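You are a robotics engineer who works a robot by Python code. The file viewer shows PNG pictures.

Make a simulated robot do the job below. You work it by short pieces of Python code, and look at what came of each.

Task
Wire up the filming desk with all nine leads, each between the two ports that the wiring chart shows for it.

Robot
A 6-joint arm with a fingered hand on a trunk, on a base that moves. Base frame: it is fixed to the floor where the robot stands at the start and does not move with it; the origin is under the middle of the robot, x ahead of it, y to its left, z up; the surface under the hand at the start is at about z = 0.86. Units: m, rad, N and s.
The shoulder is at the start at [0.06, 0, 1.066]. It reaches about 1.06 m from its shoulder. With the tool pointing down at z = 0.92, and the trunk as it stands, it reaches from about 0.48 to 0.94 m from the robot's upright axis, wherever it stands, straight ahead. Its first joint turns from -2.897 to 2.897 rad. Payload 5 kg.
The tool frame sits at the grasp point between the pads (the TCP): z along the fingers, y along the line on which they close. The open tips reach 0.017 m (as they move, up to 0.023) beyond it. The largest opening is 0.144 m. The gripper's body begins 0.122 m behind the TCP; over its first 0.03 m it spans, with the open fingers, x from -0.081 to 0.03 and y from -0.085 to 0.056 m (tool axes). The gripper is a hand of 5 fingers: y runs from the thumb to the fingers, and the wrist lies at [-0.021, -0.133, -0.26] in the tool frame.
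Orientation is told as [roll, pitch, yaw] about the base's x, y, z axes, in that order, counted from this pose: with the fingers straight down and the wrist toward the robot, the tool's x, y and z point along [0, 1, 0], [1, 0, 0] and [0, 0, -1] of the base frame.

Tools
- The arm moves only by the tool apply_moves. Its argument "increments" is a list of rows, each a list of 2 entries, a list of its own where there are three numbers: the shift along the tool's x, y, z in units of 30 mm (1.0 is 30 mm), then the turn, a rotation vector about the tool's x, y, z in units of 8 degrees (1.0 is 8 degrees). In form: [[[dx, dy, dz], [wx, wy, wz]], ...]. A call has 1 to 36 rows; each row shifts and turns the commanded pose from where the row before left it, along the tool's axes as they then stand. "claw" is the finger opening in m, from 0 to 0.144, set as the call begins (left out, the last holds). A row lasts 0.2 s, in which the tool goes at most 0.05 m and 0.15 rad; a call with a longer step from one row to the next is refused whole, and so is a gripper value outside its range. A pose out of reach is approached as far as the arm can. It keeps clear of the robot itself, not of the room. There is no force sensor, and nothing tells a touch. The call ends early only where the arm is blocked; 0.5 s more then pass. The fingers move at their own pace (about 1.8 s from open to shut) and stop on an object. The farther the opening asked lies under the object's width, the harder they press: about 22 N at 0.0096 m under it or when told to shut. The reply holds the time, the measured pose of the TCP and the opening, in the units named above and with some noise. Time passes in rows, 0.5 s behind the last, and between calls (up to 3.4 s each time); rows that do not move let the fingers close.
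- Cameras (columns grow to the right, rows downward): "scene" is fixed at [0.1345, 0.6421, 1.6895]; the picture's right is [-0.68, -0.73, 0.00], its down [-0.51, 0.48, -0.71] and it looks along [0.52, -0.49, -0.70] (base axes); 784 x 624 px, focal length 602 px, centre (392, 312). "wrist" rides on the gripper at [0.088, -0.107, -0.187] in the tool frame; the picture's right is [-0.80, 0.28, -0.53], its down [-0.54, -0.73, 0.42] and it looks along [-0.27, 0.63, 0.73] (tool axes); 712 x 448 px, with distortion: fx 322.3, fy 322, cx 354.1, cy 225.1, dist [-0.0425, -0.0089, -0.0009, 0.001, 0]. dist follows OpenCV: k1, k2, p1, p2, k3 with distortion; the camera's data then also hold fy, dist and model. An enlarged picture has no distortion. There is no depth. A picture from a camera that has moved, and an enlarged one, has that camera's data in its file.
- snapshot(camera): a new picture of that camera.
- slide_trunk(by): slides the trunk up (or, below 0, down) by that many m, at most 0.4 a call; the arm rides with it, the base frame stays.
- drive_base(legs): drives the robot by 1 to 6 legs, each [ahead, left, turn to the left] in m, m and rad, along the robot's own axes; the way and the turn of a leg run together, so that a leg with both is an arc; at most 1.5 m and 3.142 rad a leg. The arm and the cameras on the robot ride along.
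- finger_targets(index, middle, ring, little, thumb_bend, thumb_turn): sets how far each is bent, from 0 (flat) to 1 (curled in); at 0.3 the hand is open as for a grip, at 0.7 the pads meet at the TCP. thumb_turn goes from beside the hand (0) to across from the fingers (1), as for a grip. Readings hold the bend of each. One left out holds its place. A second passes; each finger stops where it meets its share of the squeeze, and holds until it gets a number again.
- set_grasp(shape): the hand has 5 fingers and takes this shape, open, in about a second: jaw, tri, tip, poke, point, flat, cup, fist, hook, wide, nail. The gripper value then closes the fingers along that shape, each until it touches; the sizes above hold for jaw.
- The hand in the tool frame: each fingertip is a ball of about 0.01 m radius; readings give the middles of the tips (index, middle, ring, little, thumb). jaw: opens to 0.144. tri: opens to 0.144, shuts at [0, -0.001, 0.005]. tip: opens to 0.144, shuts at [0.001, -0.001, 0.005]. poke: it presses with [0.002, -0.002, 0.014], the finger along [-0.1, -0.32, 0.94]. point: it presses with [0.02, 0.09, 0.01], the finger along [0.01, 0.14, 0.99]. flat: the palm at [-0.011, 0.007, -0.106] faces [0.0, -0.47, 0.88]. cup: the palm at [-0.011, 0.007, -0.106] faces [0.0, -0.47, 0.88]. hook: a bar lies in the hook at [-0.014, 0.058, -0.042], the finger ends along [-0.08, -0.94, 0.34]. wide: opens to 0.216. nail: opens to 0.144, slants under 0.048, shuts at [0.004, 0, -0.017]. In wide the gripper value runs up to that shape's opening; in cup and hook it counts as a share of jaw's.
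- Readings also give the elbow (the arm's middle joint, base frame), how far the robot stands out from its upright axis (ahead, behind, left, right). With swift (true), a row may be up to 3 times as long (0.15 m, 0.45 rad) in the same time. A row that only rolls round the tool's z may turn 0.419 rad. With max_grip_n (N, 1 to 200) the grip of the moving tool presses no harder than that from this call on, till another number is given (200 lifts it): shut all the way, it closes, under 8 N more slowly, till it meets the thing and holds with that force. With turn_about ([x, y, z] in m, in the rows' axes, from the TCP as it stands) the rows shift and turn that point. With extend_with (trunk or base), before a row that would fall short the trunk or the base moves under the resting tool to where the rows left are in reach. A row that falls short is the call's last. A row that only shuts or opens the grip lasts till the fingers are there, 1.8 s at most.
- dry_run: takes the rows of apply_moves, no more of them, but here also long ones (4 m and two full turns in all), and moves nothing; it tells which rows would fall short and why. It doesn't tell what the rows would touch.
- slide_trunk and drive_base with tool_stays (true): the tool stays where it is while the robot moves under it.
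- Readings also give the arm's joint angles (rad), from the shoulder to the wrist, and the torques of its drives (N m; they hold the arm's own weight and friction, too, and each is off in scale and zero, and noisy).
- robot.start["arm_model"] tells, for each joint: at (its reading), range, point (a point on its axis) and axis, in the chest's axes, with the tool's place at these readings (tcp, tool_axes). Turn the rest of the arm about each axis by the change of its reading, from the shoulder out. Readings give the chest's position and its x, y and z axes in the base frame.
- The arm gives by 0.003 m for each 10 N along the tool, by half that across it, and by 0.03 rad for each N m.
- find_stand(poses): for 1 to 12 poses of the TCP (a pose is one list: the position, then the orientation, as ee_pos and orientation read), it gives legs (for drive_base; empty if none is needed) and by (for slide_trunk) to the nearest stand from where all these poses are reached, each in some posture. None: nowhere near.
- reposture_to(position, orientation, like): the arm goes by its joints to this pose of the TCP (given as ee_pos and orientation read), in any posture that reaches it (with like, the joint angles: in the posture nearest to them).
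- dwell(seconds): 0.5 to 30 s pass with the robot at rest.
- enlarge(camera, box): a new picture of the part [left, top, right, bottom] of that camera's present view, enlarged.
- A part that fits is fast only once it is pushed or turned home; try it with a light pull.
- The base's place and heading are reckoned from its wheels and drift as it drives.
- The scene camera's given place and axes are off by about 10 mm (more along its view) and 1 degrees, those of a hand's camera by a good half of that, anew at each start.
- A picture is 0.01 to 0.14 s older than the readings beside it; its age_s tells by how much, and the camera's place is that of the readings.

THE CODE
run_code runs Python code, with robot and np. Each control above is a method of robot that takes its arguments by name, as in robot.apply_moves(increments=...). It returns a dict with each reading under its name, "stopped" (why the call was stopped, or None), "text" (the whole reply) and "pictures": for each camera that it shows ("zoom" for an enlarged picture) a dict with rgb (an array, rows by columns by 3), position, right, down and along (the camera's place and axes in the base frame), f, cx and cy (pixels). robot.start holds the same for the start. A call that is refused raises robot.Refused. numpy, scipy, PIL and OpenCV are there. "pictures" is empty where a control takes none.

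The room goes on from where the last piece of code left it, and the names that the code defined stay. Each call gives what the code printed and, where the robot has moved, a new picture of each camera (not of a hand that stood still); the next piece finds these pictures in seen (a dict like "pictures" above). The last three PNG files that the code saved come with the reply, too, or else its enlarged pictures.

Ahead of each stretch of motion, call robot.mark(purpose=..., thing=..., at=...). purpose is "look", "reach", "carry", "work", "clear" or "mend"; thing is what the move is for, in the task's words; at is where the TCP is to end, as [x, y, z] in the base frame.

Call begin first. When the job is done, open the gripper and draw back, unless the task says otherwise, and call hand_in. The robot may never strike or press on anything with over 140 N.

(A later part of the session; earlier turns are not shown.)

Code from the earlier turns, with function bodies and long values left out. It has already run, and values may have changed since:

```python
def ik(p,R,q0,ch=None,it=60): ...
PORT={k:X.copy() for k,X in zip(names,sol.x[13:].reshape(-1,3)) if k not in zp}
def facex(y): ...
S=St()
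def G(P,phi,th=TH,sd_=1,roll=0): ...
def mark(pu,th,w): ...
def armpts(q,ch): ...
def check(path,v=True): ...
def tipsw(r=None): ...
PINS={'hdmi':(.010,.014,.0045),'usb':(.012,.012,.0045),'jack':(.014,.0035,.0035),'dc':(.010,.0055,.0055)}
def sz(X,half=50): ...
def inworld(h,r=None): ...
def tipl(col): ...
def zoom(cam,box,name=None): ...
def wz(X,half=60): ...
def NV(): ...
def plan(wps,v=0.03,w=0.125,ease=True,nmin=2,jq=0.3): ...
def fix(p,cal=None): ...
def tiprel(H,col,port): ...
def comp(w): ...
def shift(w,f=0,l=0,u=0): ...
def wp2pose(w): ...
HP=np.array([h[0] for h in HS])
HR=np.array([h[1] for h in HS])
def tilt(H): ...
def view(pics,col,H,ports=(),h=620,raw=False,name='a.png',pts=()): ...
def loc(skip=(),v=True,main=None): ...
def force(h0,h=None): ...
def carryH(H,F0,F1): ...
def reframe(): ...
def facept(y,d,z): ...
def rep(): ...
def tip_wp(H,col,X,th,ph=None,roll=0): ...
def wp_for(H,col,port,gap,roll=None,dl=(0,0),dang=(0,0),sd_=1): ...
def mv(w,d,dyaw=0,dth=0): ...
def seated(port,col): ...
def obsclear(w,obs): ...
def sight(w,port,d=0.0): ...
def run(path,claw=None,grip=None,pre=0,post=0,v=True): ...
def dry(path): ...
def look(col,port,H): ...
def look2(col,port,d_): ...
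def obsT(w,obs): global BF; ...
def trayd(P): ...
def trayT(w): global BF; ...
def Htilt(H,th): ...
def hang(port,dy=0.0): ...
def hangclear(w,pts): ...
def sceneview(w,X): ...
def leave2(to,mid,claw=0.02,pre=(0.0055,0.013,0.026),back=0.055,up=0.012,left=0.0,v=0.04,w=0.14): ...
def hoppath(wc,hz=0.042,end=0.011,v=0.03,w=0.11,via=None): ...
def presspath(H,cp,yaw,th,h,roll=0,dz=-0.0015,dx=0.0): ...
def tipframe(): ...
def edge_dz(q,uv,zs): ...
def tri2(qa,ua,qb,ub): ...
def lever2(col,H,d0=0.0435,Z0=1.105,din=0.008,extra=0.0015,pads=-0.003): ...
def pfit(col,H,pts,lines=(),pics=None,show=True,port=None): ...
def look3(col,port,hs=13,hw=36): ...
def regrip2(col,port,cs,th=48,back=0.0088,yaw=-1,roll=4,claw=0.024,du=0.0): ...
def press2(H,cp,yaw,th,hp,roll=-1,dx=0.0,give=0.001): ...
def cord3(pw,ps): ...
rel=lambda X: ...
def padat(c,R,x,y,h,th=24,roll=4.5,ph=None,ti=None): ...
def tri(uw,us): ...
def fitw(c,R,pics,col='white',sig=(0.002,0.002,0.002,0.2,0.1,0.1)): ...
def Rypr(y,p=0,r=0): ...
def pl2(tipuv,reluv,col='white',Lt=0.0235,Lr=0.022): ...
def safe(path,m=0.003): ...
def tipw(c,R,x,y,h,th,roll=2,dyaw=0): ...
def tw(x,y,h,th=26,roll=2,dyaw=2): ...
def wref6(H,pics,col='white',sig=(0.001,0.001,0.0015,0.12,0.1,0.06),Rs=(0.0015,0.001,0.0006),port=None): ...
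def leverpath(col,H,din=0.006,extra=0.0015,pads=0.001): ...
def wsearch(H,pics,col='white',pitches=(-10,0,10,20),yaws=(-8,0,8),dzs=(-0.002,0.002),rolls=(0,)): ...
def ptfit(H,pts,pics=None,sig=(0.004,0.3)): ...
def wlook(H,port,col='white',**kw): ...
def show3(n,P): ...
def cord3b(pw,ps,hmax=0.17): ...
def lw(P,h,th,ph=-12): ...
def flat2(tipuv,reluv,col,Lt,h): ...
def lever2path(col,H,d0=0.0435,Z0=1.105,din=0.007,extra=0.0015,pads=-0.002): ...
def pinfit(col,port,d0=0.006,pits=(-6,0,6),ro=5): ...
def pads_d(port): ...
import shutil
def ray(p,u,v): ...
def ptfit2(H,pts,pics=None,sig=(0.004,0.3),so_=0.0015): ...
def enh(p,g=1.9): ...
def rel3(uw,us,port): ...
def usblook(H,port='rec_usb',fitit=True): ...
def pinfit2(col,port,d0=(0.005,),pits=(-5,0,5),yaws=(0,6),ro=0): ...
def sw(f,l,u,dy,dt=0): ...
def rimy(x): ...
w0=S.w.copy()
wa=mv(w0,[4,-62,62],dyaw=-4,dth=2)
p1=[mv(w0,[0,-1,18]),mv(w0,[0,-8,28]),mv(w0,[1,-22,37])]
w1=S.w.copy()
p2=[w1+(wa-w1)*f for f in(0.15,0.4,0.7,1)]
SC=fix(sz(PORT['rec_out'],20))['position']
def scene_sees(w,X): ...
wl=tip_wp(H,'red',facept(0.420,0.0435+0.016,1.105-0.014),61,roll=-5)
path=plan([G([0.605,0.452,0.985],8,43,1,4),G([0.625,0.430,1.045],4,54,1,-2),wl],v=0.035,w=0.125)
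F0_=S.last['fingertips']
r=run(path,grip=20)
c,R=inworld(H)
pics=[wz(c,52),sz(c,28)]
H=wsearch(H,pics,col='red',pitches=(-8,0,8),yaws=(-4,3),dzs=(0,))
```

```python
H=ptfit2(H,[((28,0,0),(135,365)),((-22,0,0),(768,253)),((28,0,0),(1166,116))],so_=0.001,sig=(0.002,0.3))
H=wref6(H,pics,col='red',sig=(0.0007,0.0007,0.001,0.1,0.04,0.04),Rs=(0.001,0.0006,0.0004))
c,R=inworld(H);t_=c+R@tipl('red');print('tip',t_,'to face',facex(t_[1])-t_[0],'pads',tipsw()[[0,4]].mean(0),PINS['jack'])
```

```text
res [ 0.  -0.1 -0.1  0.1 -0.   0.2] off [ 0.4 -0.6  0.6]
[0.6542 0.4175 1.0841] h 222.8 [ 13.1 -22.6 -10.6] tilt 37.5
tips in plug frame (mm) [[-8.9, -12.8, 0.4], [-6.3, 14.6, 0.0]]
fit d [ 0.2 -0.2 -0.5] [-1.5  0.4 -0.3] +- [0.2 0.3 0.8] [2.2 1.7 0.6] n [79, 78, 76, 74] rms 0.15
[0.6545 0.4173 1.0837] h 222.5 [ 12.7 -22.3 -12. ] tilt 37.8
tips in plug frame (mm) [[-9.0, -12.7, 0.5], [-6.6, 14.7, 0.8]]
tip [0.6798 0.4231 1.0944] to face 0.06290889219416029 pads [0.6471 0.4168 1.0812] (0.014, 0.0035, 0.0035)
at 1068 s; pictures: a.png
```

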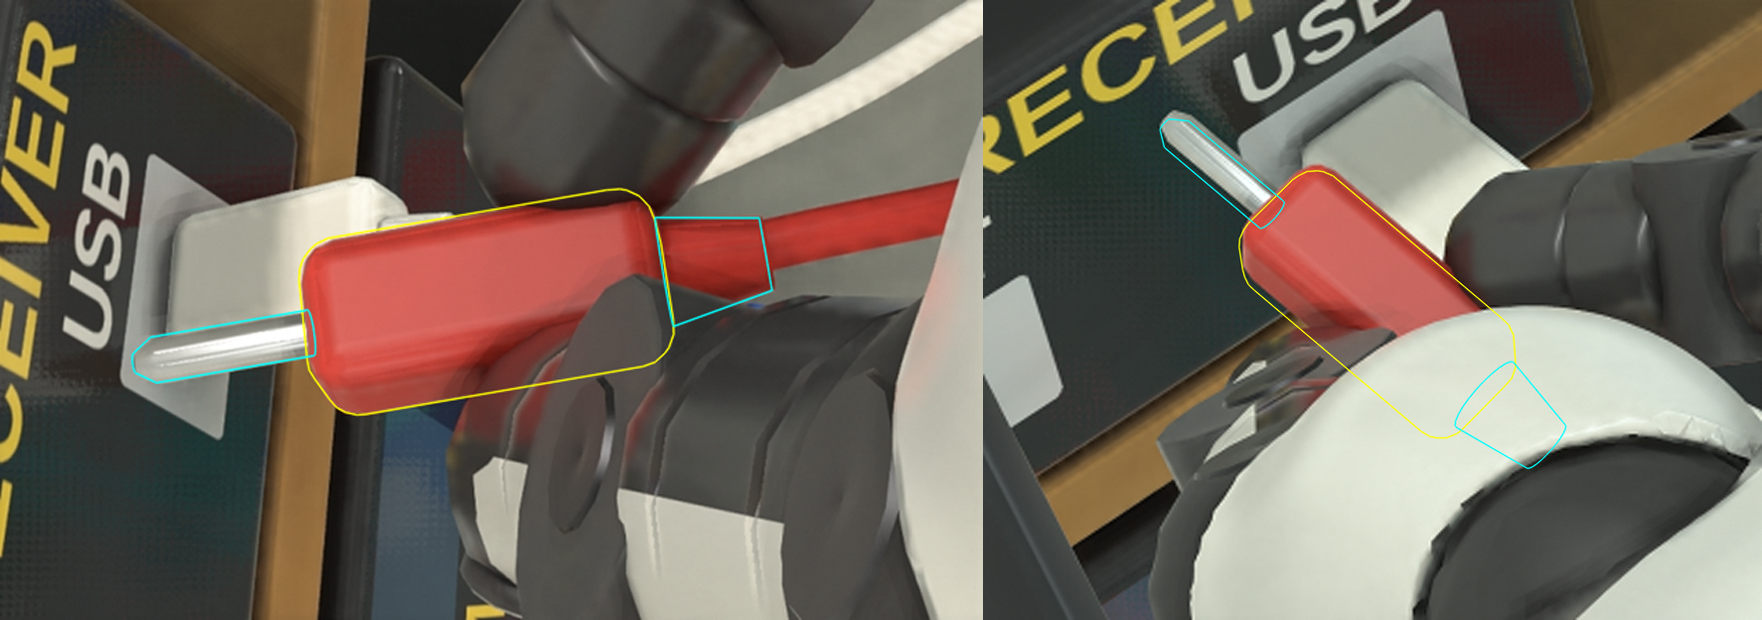

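```python
p1=zoom('wrist',[300,300,480,440]);p2=zoom('scene',[290,320,400,420]);view([p1,p2],'red',H,raw=True)
path=lever2path('red',H,din=0.008,pads=0.0003,extra=0.001);check(path)
```

```text
in 27.4 back 0.9 up 23.4
rows 8 clear rack/shelf/chart/table [0.052 0.011 0.026 0.18 ] [(2, 1), (7, 1), (7, 0), (0, 13)] lim 0.74 q6 2.07 dq 0.05 err 0.0000 [-0.81  0.44  0.89 -1.8   2.12  2.05]
at 1068 s; pictures: a.png
```

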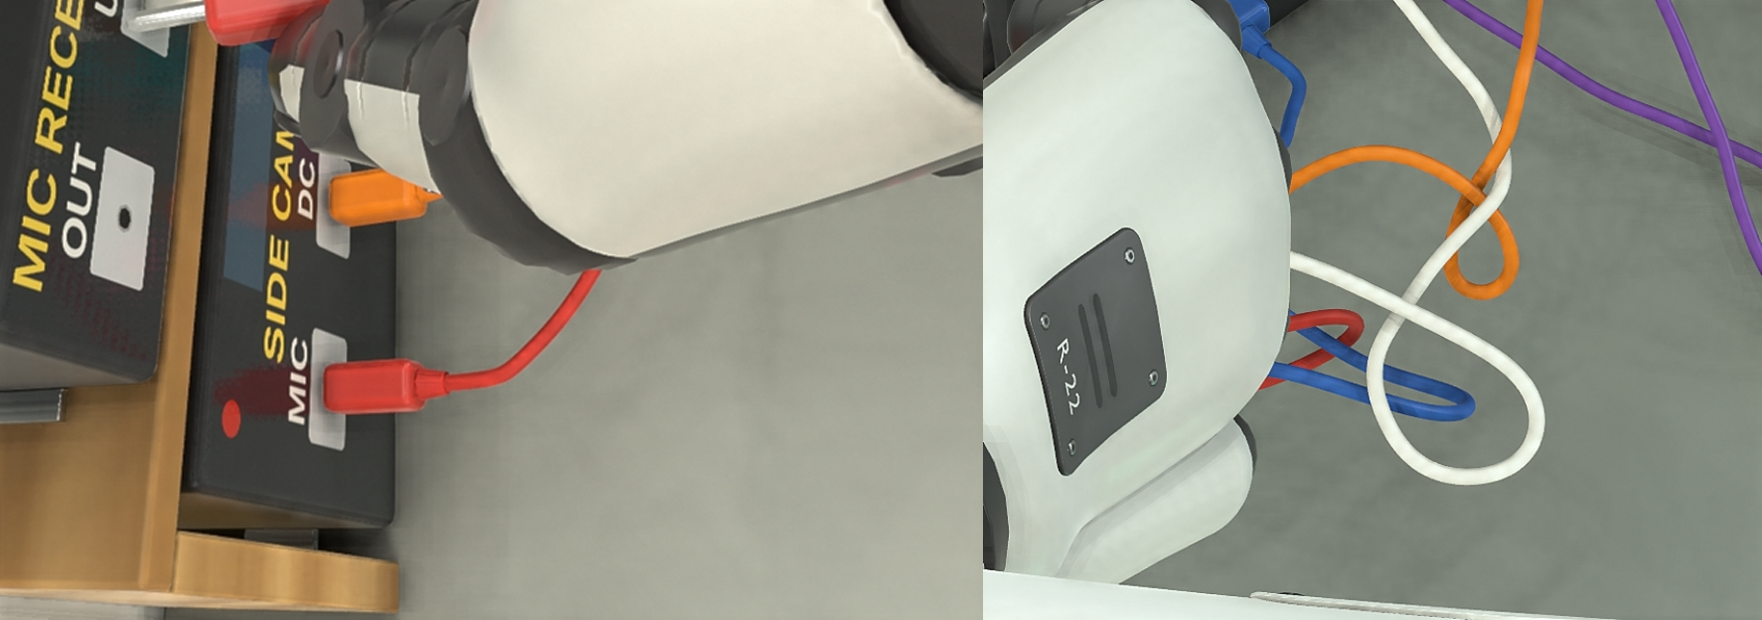

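```python
safe(path);mark('work','red lead, free plug',path[-1]);S.h0=S.last;F0_=S.last['fingertips'];r=run(path,grip=13);rep()
loc();H=Htilt(carryH(H,F0_,r['fingertips']),57);c,R=inworld(H);pics=[wz(c,52),sz(c,26)]
H2=wsearch(H,pics,col='red',pitches=(-8,0,6),yaws=(-6,0),dzs=(0,))
```

```text
rows 8 clear rack/shelf/chart/table [0.052 0.011 0.026 0.18 ] [(2, 1), (7, 1), (7, 0), (0, 13)] lim 0.74 q6 2.07 dq 0.05 err 0.0000 [-0.81  0.44  0.89 -1.8   2.12  2.05]
t 1070.4 err mm [-3.7 -1.8  6.6] mrad [18. -2.  7.] w 0.0103 tq [0.07, -26.02, 1.02, -16.64, -3.75, -2.34, -0.3]
1070.4 [0.0016, 0.0115, 0.003] [-0.0088, -0.0112, 0.0045] [0.7, 1.0, 1.0, 1.0, 0.7, 1.0] F [ 0.5 -0.2  1.5] h [245.8 240.9] dist 25.0 0.0103
loc d [-0.5 -1.1 -0.1] [-2.  1. -1.] +- [1.3 1.  1.7] {'rec_out': 0.01}
0.68 [ 3.   7.1 -9.9] tilt 68.1 tips in plug frame (mm) [[-8.4, -11.3, 0.4], [-6.8, 13.7, -0.1]]
0.63 [  7.   -0.7 -11.9] tilt 59.9 tips in plug frame (mm) [[-7.7, -11.1, 0.7], [-5.0, 13.8, 0.8]]
0.52 [ 1.   2.8 -9.4] tilt 63.9 tips in plug frame (mm) [[-7.8, -12.1, 1.4], [-7.3, 12.9, 0.4]]
0.50 [  4.1  -9.5 -11.3] tilt 51.4 tips in plug frame (mm) [[-6.6, -12.4, 2.7], [-6.0, 12.7, 2.4]]
0.49 [  1.4  -4.4 -10.1] tilt 56.7 tips in plug frame (mm) [[-6.8, -12.6, 2.4], [-6.9, 12.5, 1.7]]
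at 1070 s; pictures: scene, wrist, a.png
```

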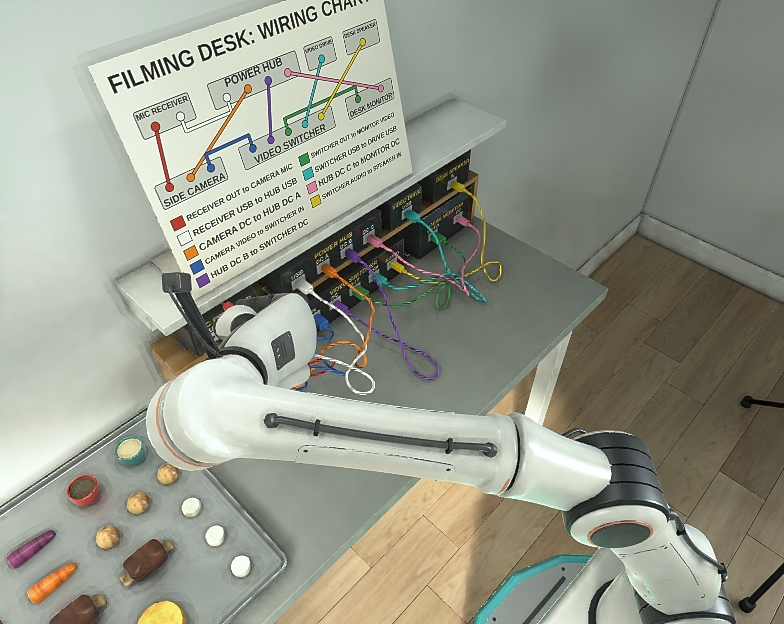

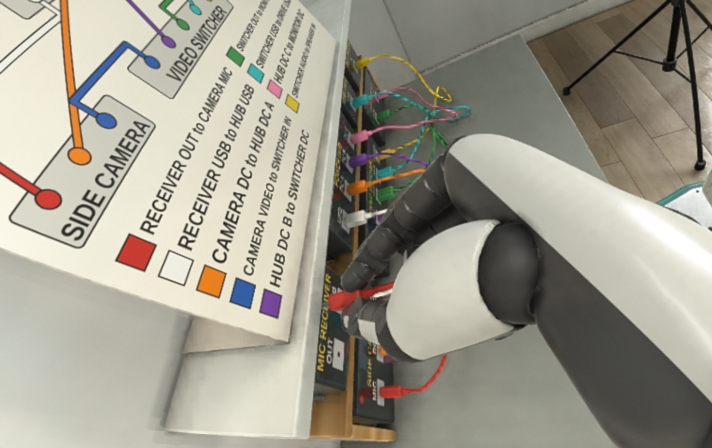

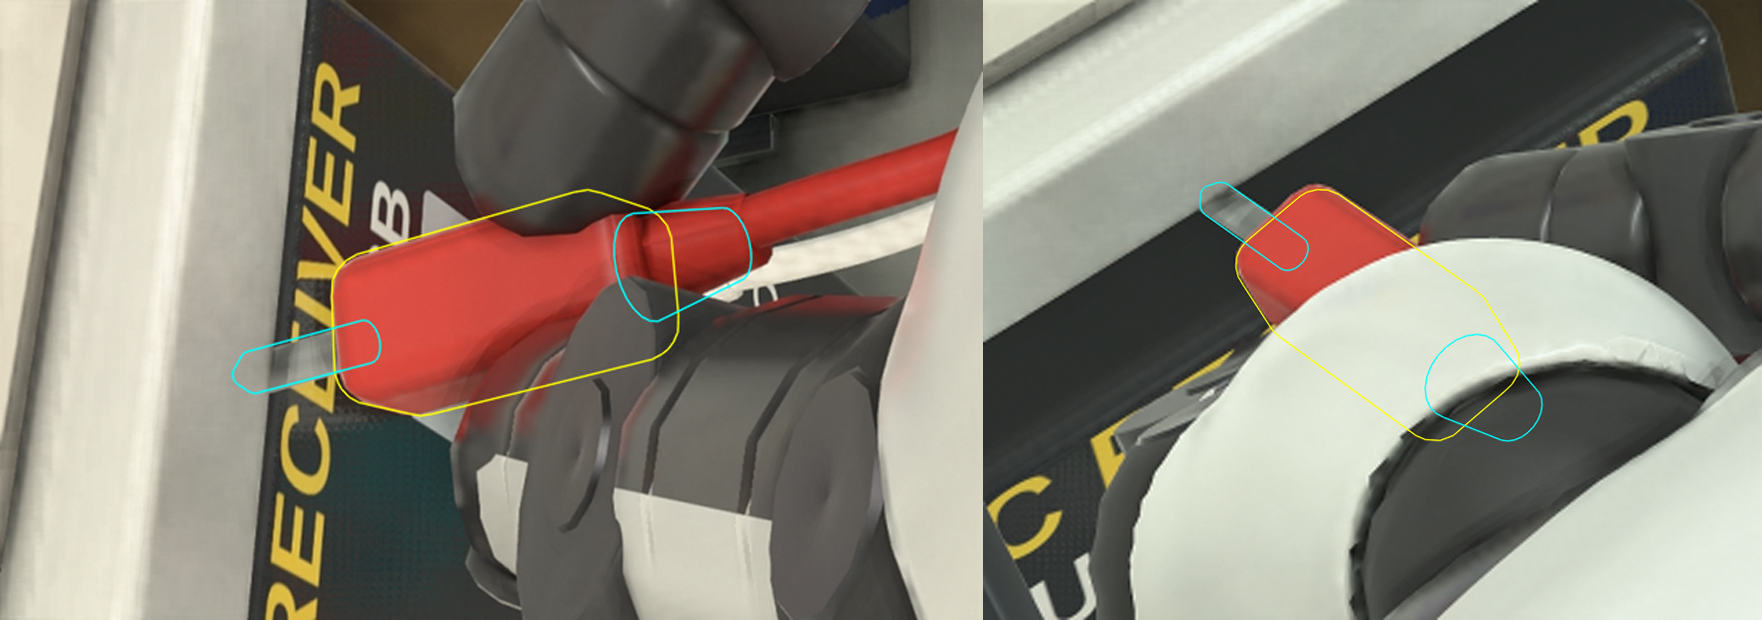

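```python
H=H2;reframe();Hs_=Htilt(H,58);ws=wp_for(Hs_,'red','rec_out',0.016);print(ws,sight(ws,'rec_out'),obsclear(ws,[seated('rec_usb','white')]));w0=S.w.copy();F0_=S.last['fingertips']
path=[shift(w0,-0.002,0,-0.003),shift(w0,-0.006,0,-0.012)];S.w=path[-1]
try: path+=plan([shift(w0,-0.006,0.006,-0.04),shift(ws,-0.005,0,0.015),shift(ws,0,0,-0.004)],v=0.022)
finally: S.w=w0
safe(path);assert dry(path);mark('carry','red lead, plug to RECEIVER OUT',ws);r=run(path,grip=26);rep()
loc(main='rec_out');H=carryH(Hs_,F0_,r['fingertips']);c,R=inworld(H);pics=[wz(c+0.012*NV(),50),sz(c+0.012*NV(),23)]
H=wsearch(H,pics,col='red',pitches=(-8,0,8),yaws=(-5,2),dzs=(0,));view(pics,'red',H,['rec_out']);print(*tiprel(H,'red','rec_out'))
```

```text
[  0.6908   0.4311   1.0081  -1.3295  58.6516   1.     -10.    ] (0.023, array([-0.145,  0.091,  0.199])) [('white', 0.0227, 2)]
rows 8 clear rack/shelf/chart/table [0.038 0.015 0.031 0.114] [(7, 1), (0, 1), (0, 0), (7, 13)] lim 0.72 q6 2.02 dq 0.07 err 0.0000 [-0.79  0.47  1.05 -1.66  2.02  2.28]
dry: every row is in reach
t 1072.3 err mm [-2.7 -0.8  5.9] mrad [16. -7.  9.] w 0.0084 tq [-1.0, -25.6, 1.01, -16.21, -3.24, -1.48, -0.36]
1072.3 [0.0015, 0.0095, 0.0009] [-0.01, -0.0108, 0.0045] [0.71, 1.0, 1.0, 1.0, 0.7, 1.0] F [-3.2 -0.2  0.7] h [152.2 145.7] dist 23.6 0.0084
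loc d [-1.3 -0.3  1.6] [ 2.  2. -2.] +- [0.5 0.3 0.6] {'rec_out': 0.0, 'rec_usb': 0.05, 'cam_mic': 0.03}
0.93 [  6.8  -1.7 -15.4] tilt 56.1 tips in plug frame (mm) [[-9.2, -10.1, 1.5], [-5.5, 13.2, 1.1]]
0.91 [  6.4  -0.6 -15.1] tilt 57.2 tips in plug frame (mm) [[-9.2, -10.1, 1.2], [-5.5, 13.2, 0.8]]
0.83 [  2.7   7.1 -14.4] tilt 65.4 tips in plug frame (mm) [[-9.4, -10.5, -0.4], [-6.3, 12.9, -0.7]]
0.71 [ -5.9   2.3 -24.9] tilt 62.0 tips in plug frame (mm) [[-6.8, -12.7, -2.6], [-7.6, 10.6, 1.1]]
0.69 [ -3.6  -2.6 -24.8] tilt 56.7 tips in plug frame (mm) [[-6.9, -12.7, -1.4], [-7.4, 10.6, 2.3]]
[-21.17   2.23   3.8 ] [  6.8  -1.7 -15.4]
at 1072 s; pictures: scene, wrist, a.png
```

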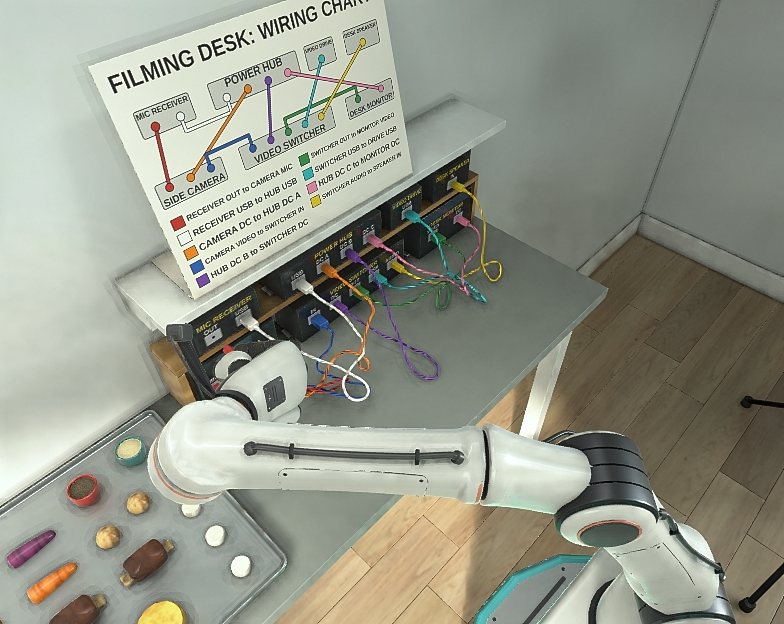

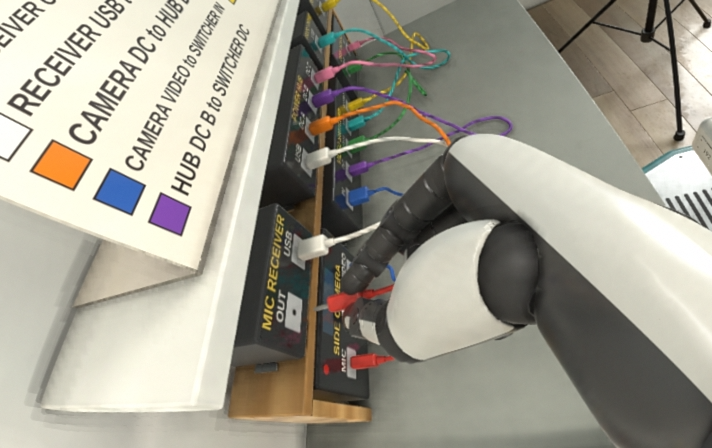

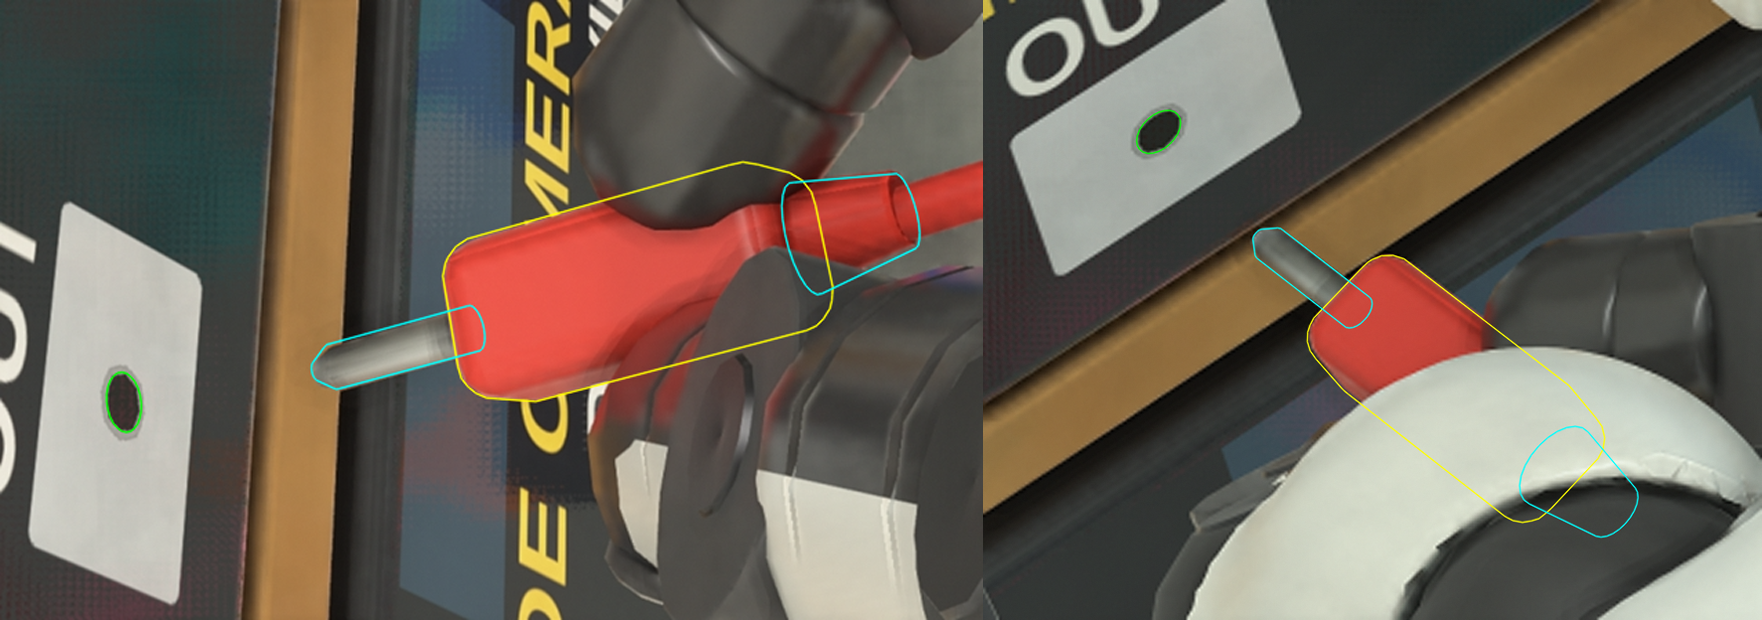

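```python
H=wref6(H,pics,col='red',sig=(0.0007,0.0007,0.001,0.1,0.05,0.04),Rs=(0.001,0.0006,0.0004),port='rec_out')
reframe();print(S.w);S.hroll=-12
wb=comp(wp_for(H,'red','rec_out',0.004));print(wb,sight(wb,'rec_out')[0],sight(shift(wb,0.018),'rec_out')[0],scene_sees(wb,PORT['rec_out']),obsclear(shift(wb,0.018),[seated('rec_usb','white')]));check([shift(wb,0.026)])
path=[S.w+(shift(wb,-0.007)-S.w)*0.5,shift(wb,-0.007),shift(wb,-0.0025),wb];safe(path);mark('carry','red lead, plug to RECEIVER OUT',shift(wb,0.018));F0_=S.last['fingertips'];r=run(path,grip=19);h1=S.last;rep()
loc(main='rec_out');H=carryH(H,F0_,r['fingertips']);X=PORT['rec_out']-0.018*NV();pics=[wz(X,46),sz(X,20)]
H=wsearch(H,pics,col='red',pitches=(-4,4),yaws=(-5,0),dzs=(0,));H=wref6(H,pics,col='red',sig=(0.0007,0.0007,0.001,0.1,0.05,0.04),Rs=(0.001,0.0006,0.0004),port='rec_out')
```

```text
fit d [ 0.1 -0.1 -0.2] [-0.3  0.2  0.3] +- [0.4 0.2 0.7] [2.4 1.3 0.6] n [52, 63, 45, 53] rms 0.07
[0.6934 0.4299 1.0109] h 149.7 [  7.   -1.4 -15.7] tilt 56.3
tips in plug frame (mm) [[-9.4, -9.9, 1.6], [-5.5, 13.4, 1.4]]
tip [-21.05   2.17   3.52] [  7.   -1.4 -15.7]
[  0.6897   0.4321   1.0043  -3.4565  59.6717   1.     -16.9325]
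[  0.7068   0.4334   1.0017  -7.5206  57.6087   1.     -13.0288] 0.009 0.001 (0.008, 7) [('white', 0.0113, 9)]
rows 1 clear rack/shelf/chart/table [-0.005  0.016  0.038  0.113] [(0, 1), (0, 7), (0, 7), (0, 13)] lim 0.61 q6 2.18 dq 0.42 err 0.0000 [-0.74  0.7   0.64 -1.7   2.18  2.1 ]
rows 4 clear rack/shelf/chart/table [0.021 0.032 0.057 0.113] [(3, 1), (3, 6), (3, 6), (1, 13)] lim 0.71 q6 2.08 dq 0.11 err 0.0000 [-0.76  0.6   0.82 -1.68  2.15  2.18]
t 1073.7 err mm [-5.5 -2.2  5.8] mrad [12. -4. 11.] w 0.0084 tq [-0.43, -27.17, 0.48, -16.75, -3.03, -1.79, -0.31]
1073.7 [0.0015, 0.0095, 0.0009] [-0.0099, -0.0118, 0.0041] [0.71, 1.0, 1.0, 1.0, 0.7, 1.0] F [-2.6  0.6  1.2] h [148.9 144.4] dist 24.4 0.0084
loc d [1.2 0.2 1.3] [ 3.  4. -1.] +- [0.2 0.1 0.4] {'rec_out': 0.01, 'rec_usb': 0.0, 'cam_mic': 0.03, 'hub_usb': 0.01}
0.66 [  2.5  -3.  -11.8] tilt 52.5 tips in plug frame (mm) [[-8.9, -10.3, 1.3], [-5.4, 13.8, 1.6]]
0.66 [  2.3  -1.9 -11.9] tilt 53.6 tips in plug frame (mm) [[-9.0, -10.3, 1.0], [-5.4, 13.8, 1.5]]
0.66 [  0.8   1.8 -11.4] tilt 57.6 tips in plug frame (mm) [[-9.0, -10.5, 0.3], [-5.8, 13.7, 0.8]]
0.32 [  1.3   3.8 -11.8] tilt 59.5 tips in plug frame (mm) [[-10.1, -13.2, 1.3], [-6.5, 10.9, 2.0]]
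fit d [ 0.  -0.1 -0.1] [-0.3  0.6  0.3] +- [0.4 0.2 0.7] [2.4 2.1 0.7] n [52, 54, 12, 41] rms 0.06
[0.7098 0.4301 1.0084] h 147.1 [  2.7  -2.3 -12.2] tilt 53.1
tips in plug frame (mm) [[-9.1, -10.1, 1.2], [-5.4, 13.9, 1.8]]
tip [-4.57 -0.43  1.41] [  2.7  -2.3 -12.2]
at 1074 s; pictures: scene, wrist, a.png
```

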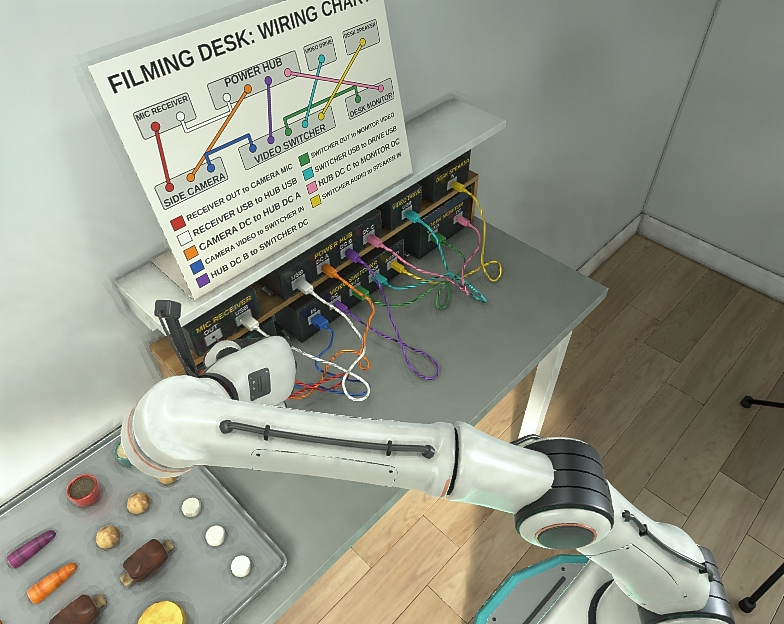

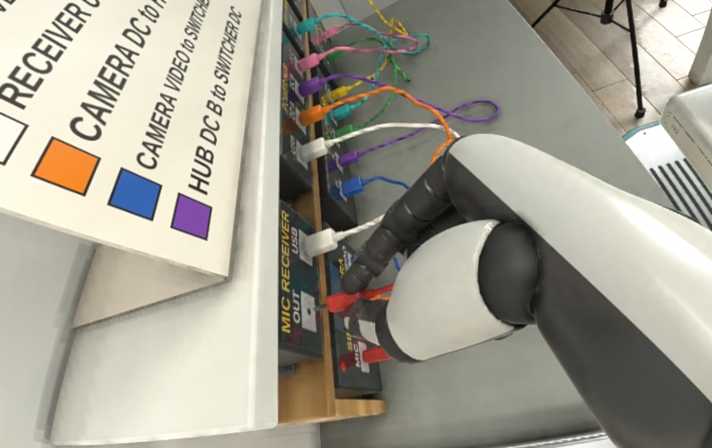

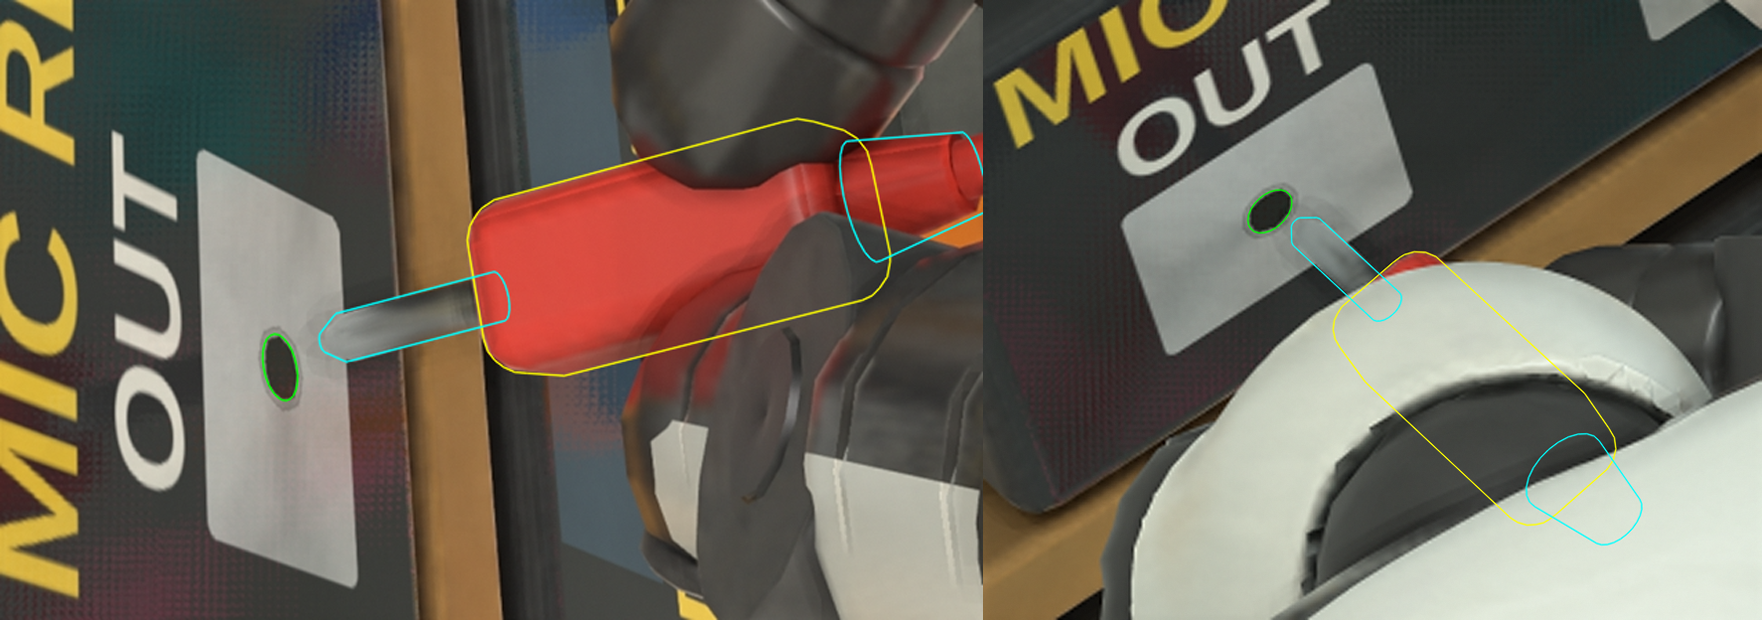

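```python
wb=comp(wp_for(H,'red','rec_out',0.0008,dang=(0,-1)));print(S.w,wb)
path=[shift((S.w+wb)/2,-0.0005),shift(wb,-0.001),wb];safe(path);mark('work','red lead, plug into RECEIVER OUT',shift(wb,0.015));run(path);h1=S.last
def jlook(H,port='rec_out',col='red'):
    loc(main=port);X=PORT[port]-0.016*NV();pics=[wz(X,46),sz(X,20)]
    H=wref6(H,pics,col=col,sig=(0.001,0.001,0.001,0.06,0.04,0.04),Rs=(0.0015,0.001,0.0006,0.0004),port=port);shutil.copy('a.png','c.png')
    X=PORT[port]-0.004*NV();pics=[wz(X,18),sz(X,9)];view([enh(p,1.5) for p in pics],col,H,[port],name='b.png');view([enh(p,1.5) for p in pics],col,H,raw=True);S.pics=pics;return H
H=jlook(H)
```

```text
[  0.7068   0.4334   1.0017  -7.5206  57.6087   1.     -13.0288] [  0.7105   0.4342   1.0012  -7.5101  56.2051   1.     -12.8251]
rows 3 clear rack/shelf/chart/table [0.017 0.028 0.053 0.114] [(2, 1), (2, 6), (2, 7), (0, 13)] lim 0.66 q6 2.17 dq 0.06 err 0.0000 [-0.75  0.64  0.74 -1.69  2.2   2.12]
t 1074.5 err mm [-4.4 -0.4  5.8] mrad [10. -3.  8.] w 0.0084 tq [-0.47, -28.84, 1.12, -15.97, -3.19, -1.73, -0.23]
loc d [-0.5 -0.5  1. ] [ 3.  3. -0.] +- [0.2 0.1 0.4] {'rec_out': 0.0, 'rec_usb': 0.07, 'cam_mic': 0.02, 'hub_usb': 0.02}
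fit d [ 0.1 -0.1 -0.1] [-0.   0.9 -0. ] +- [0.4 0.2 0.8] [2.2 1.4 0.6] n [52, 60, 0, 34] rms 0.07
[0.7131 0.4319 1.0072] h 146.0 [  2.   -0.1 -11.9] tilt 54.1
tips in plug frame (mm) [[-9.2, -10.1, 1.2], [-5.5, 14.0, 1.8]]
tip [-1.27  0.83 -0.79] [  2.   -0.1 -11.9]
at 1075 s; pictures: scene, wrist, c.png, b.png, a.png
```

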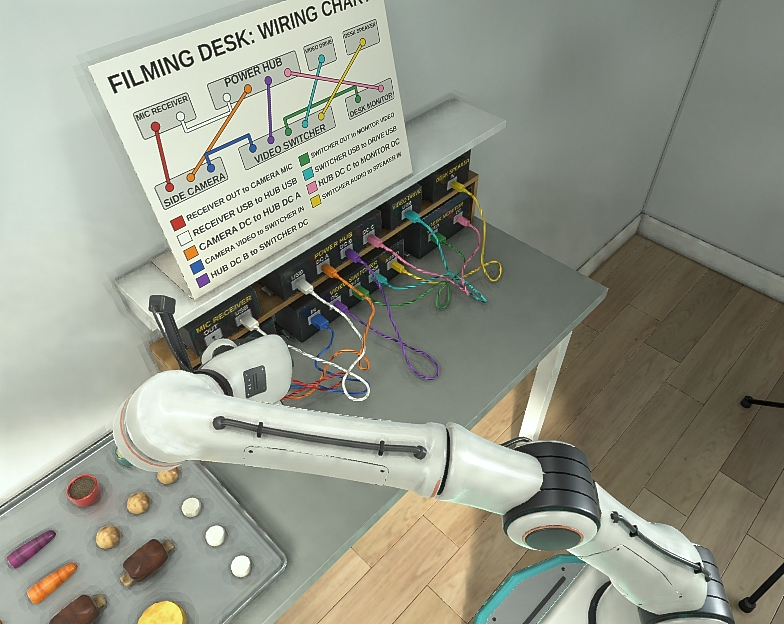

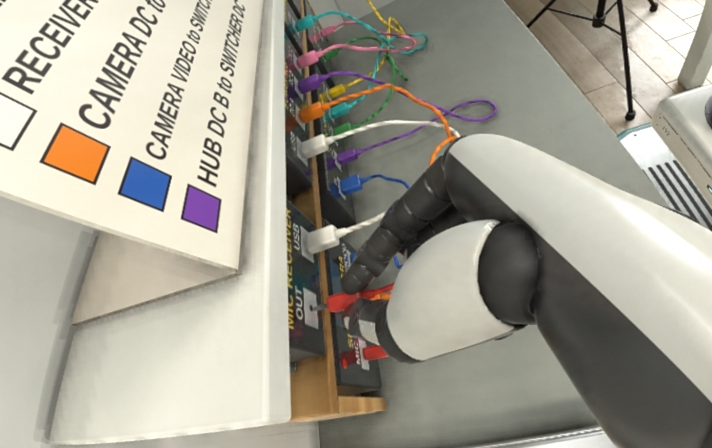

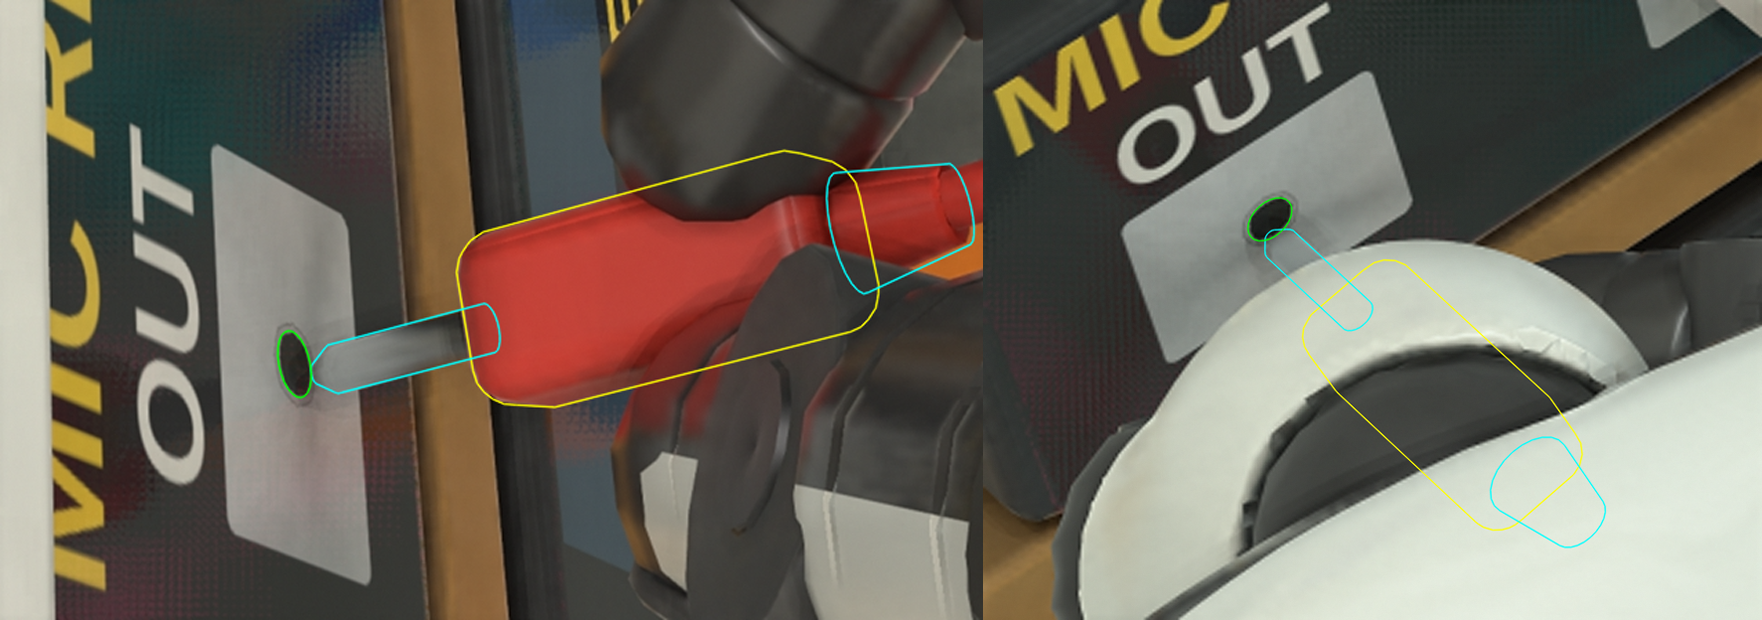

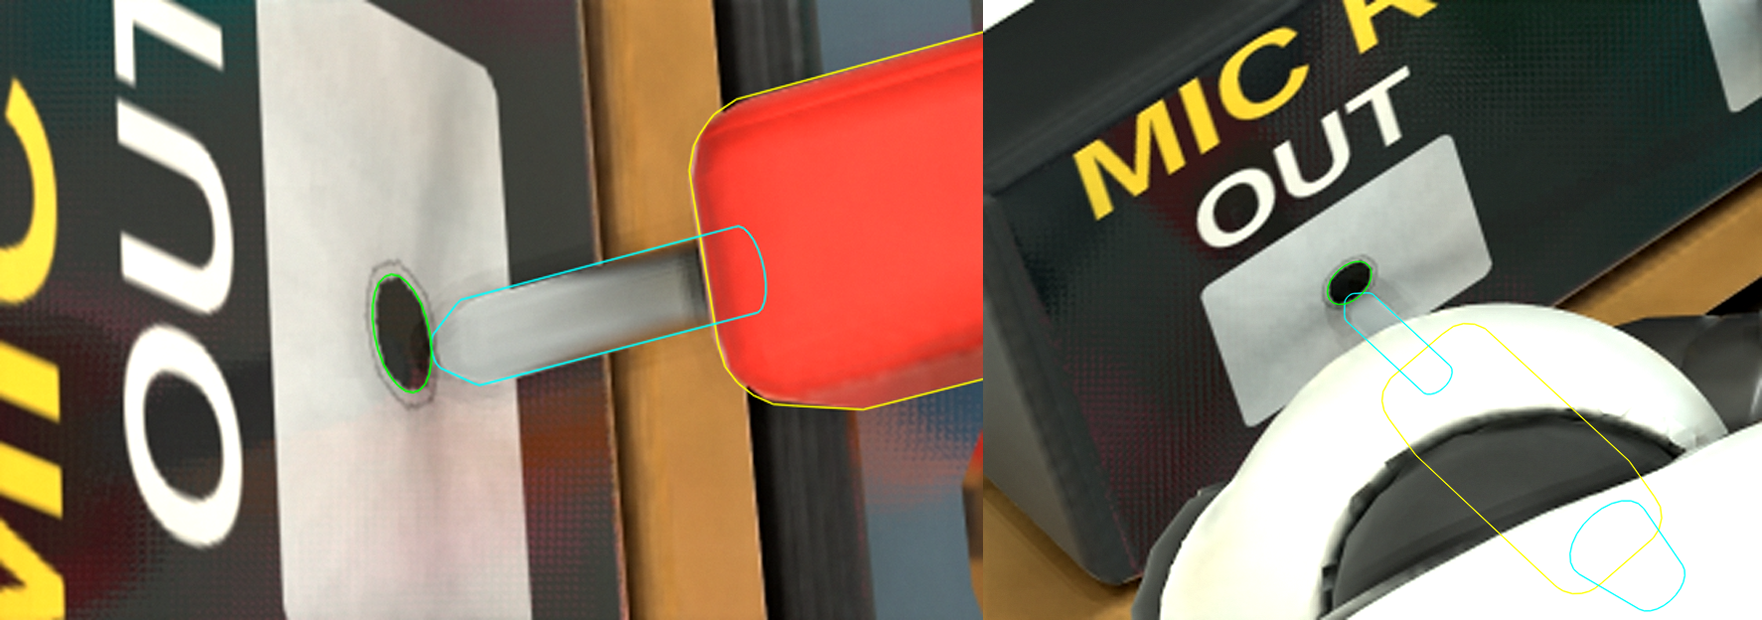

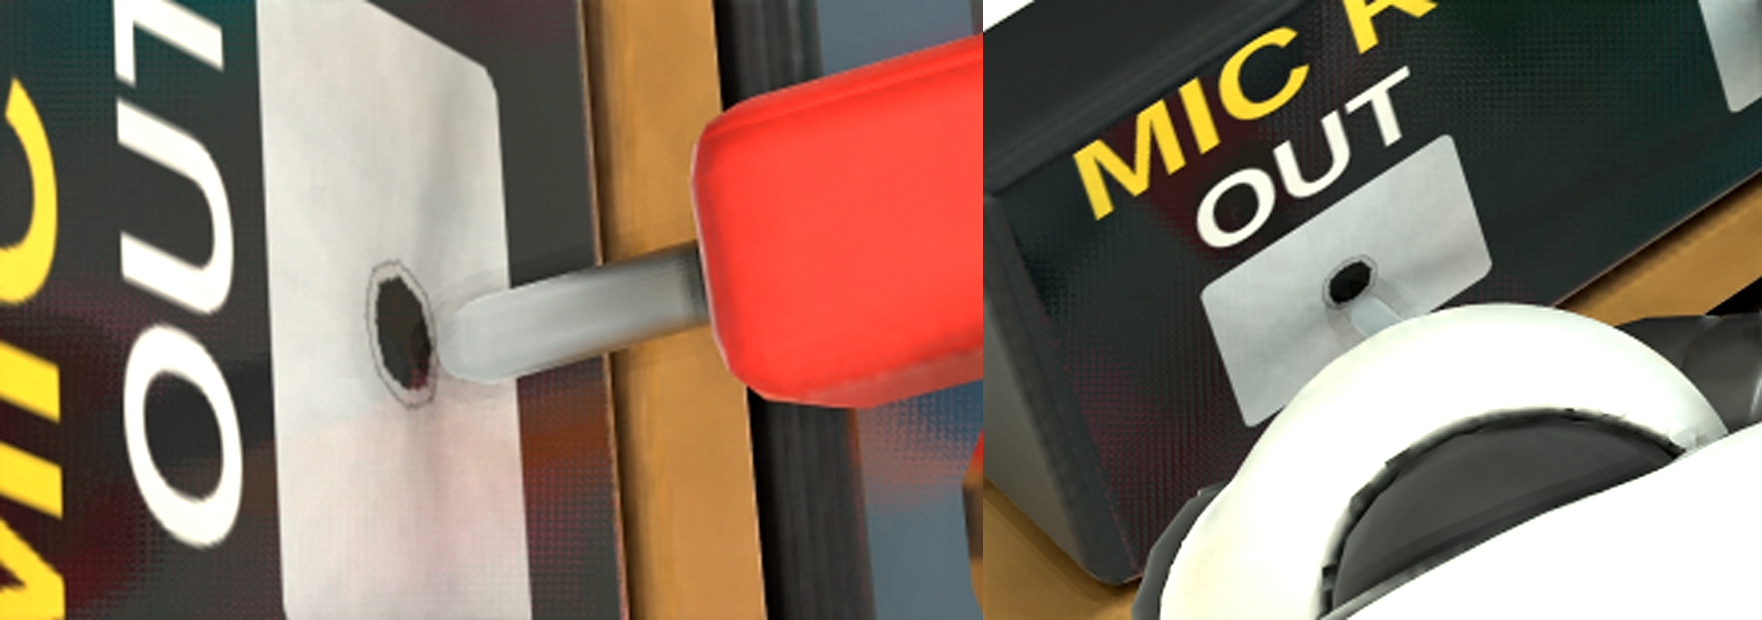

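```python
w0=S.w.copy();path=[shift(w0,0.0002,-0.0007,0.0006),shift(w0,0.0012,-0.0009,0.0008),shift(w0,0.0024,-0.0009,0.0008)]
run(path);print(force(h1)[0]);H=jlook(H)
```

```text
t 1075.3 err mm [-4.7 -0.1  5.1] mrad [ 8. -5.  8.] w 0.009 tq [-0.18, -28.77, 0.68, -15.41, -3.09, -1.85, -0.32]
[ 1.   0.1 -0.7]
loc d [-0.2 -0.9  2.2] [ 4.  3. -1.] +- [0.2 0.1 0.4] {'rec_out': 0.0, 'rec_usb': 0.07, 'cam_mic': 0.03, 'hub_usb': 0.02}
fit d [ 0.1  0.  -0. ] [-0.1  0.7  0.1] +- [0.4 0.2 0.8] [2.2 1.3 0.6] n [49, 62, 0, 32] rms 0.05
[0.7156 0.431  1.0085] h 147.3 [  2.    0.4 -12. ] tilt 54.7
tips in plug frame (mm) [[-8.0, -9.5, 1.1], [-5.6, 13.9, 1.8]]
tip [ 1.27 -0.15  0.18] [  2.    0.4 -12. ]
at 1075 s; pictures: scene, wrist, c.png, b.png, a.png
```

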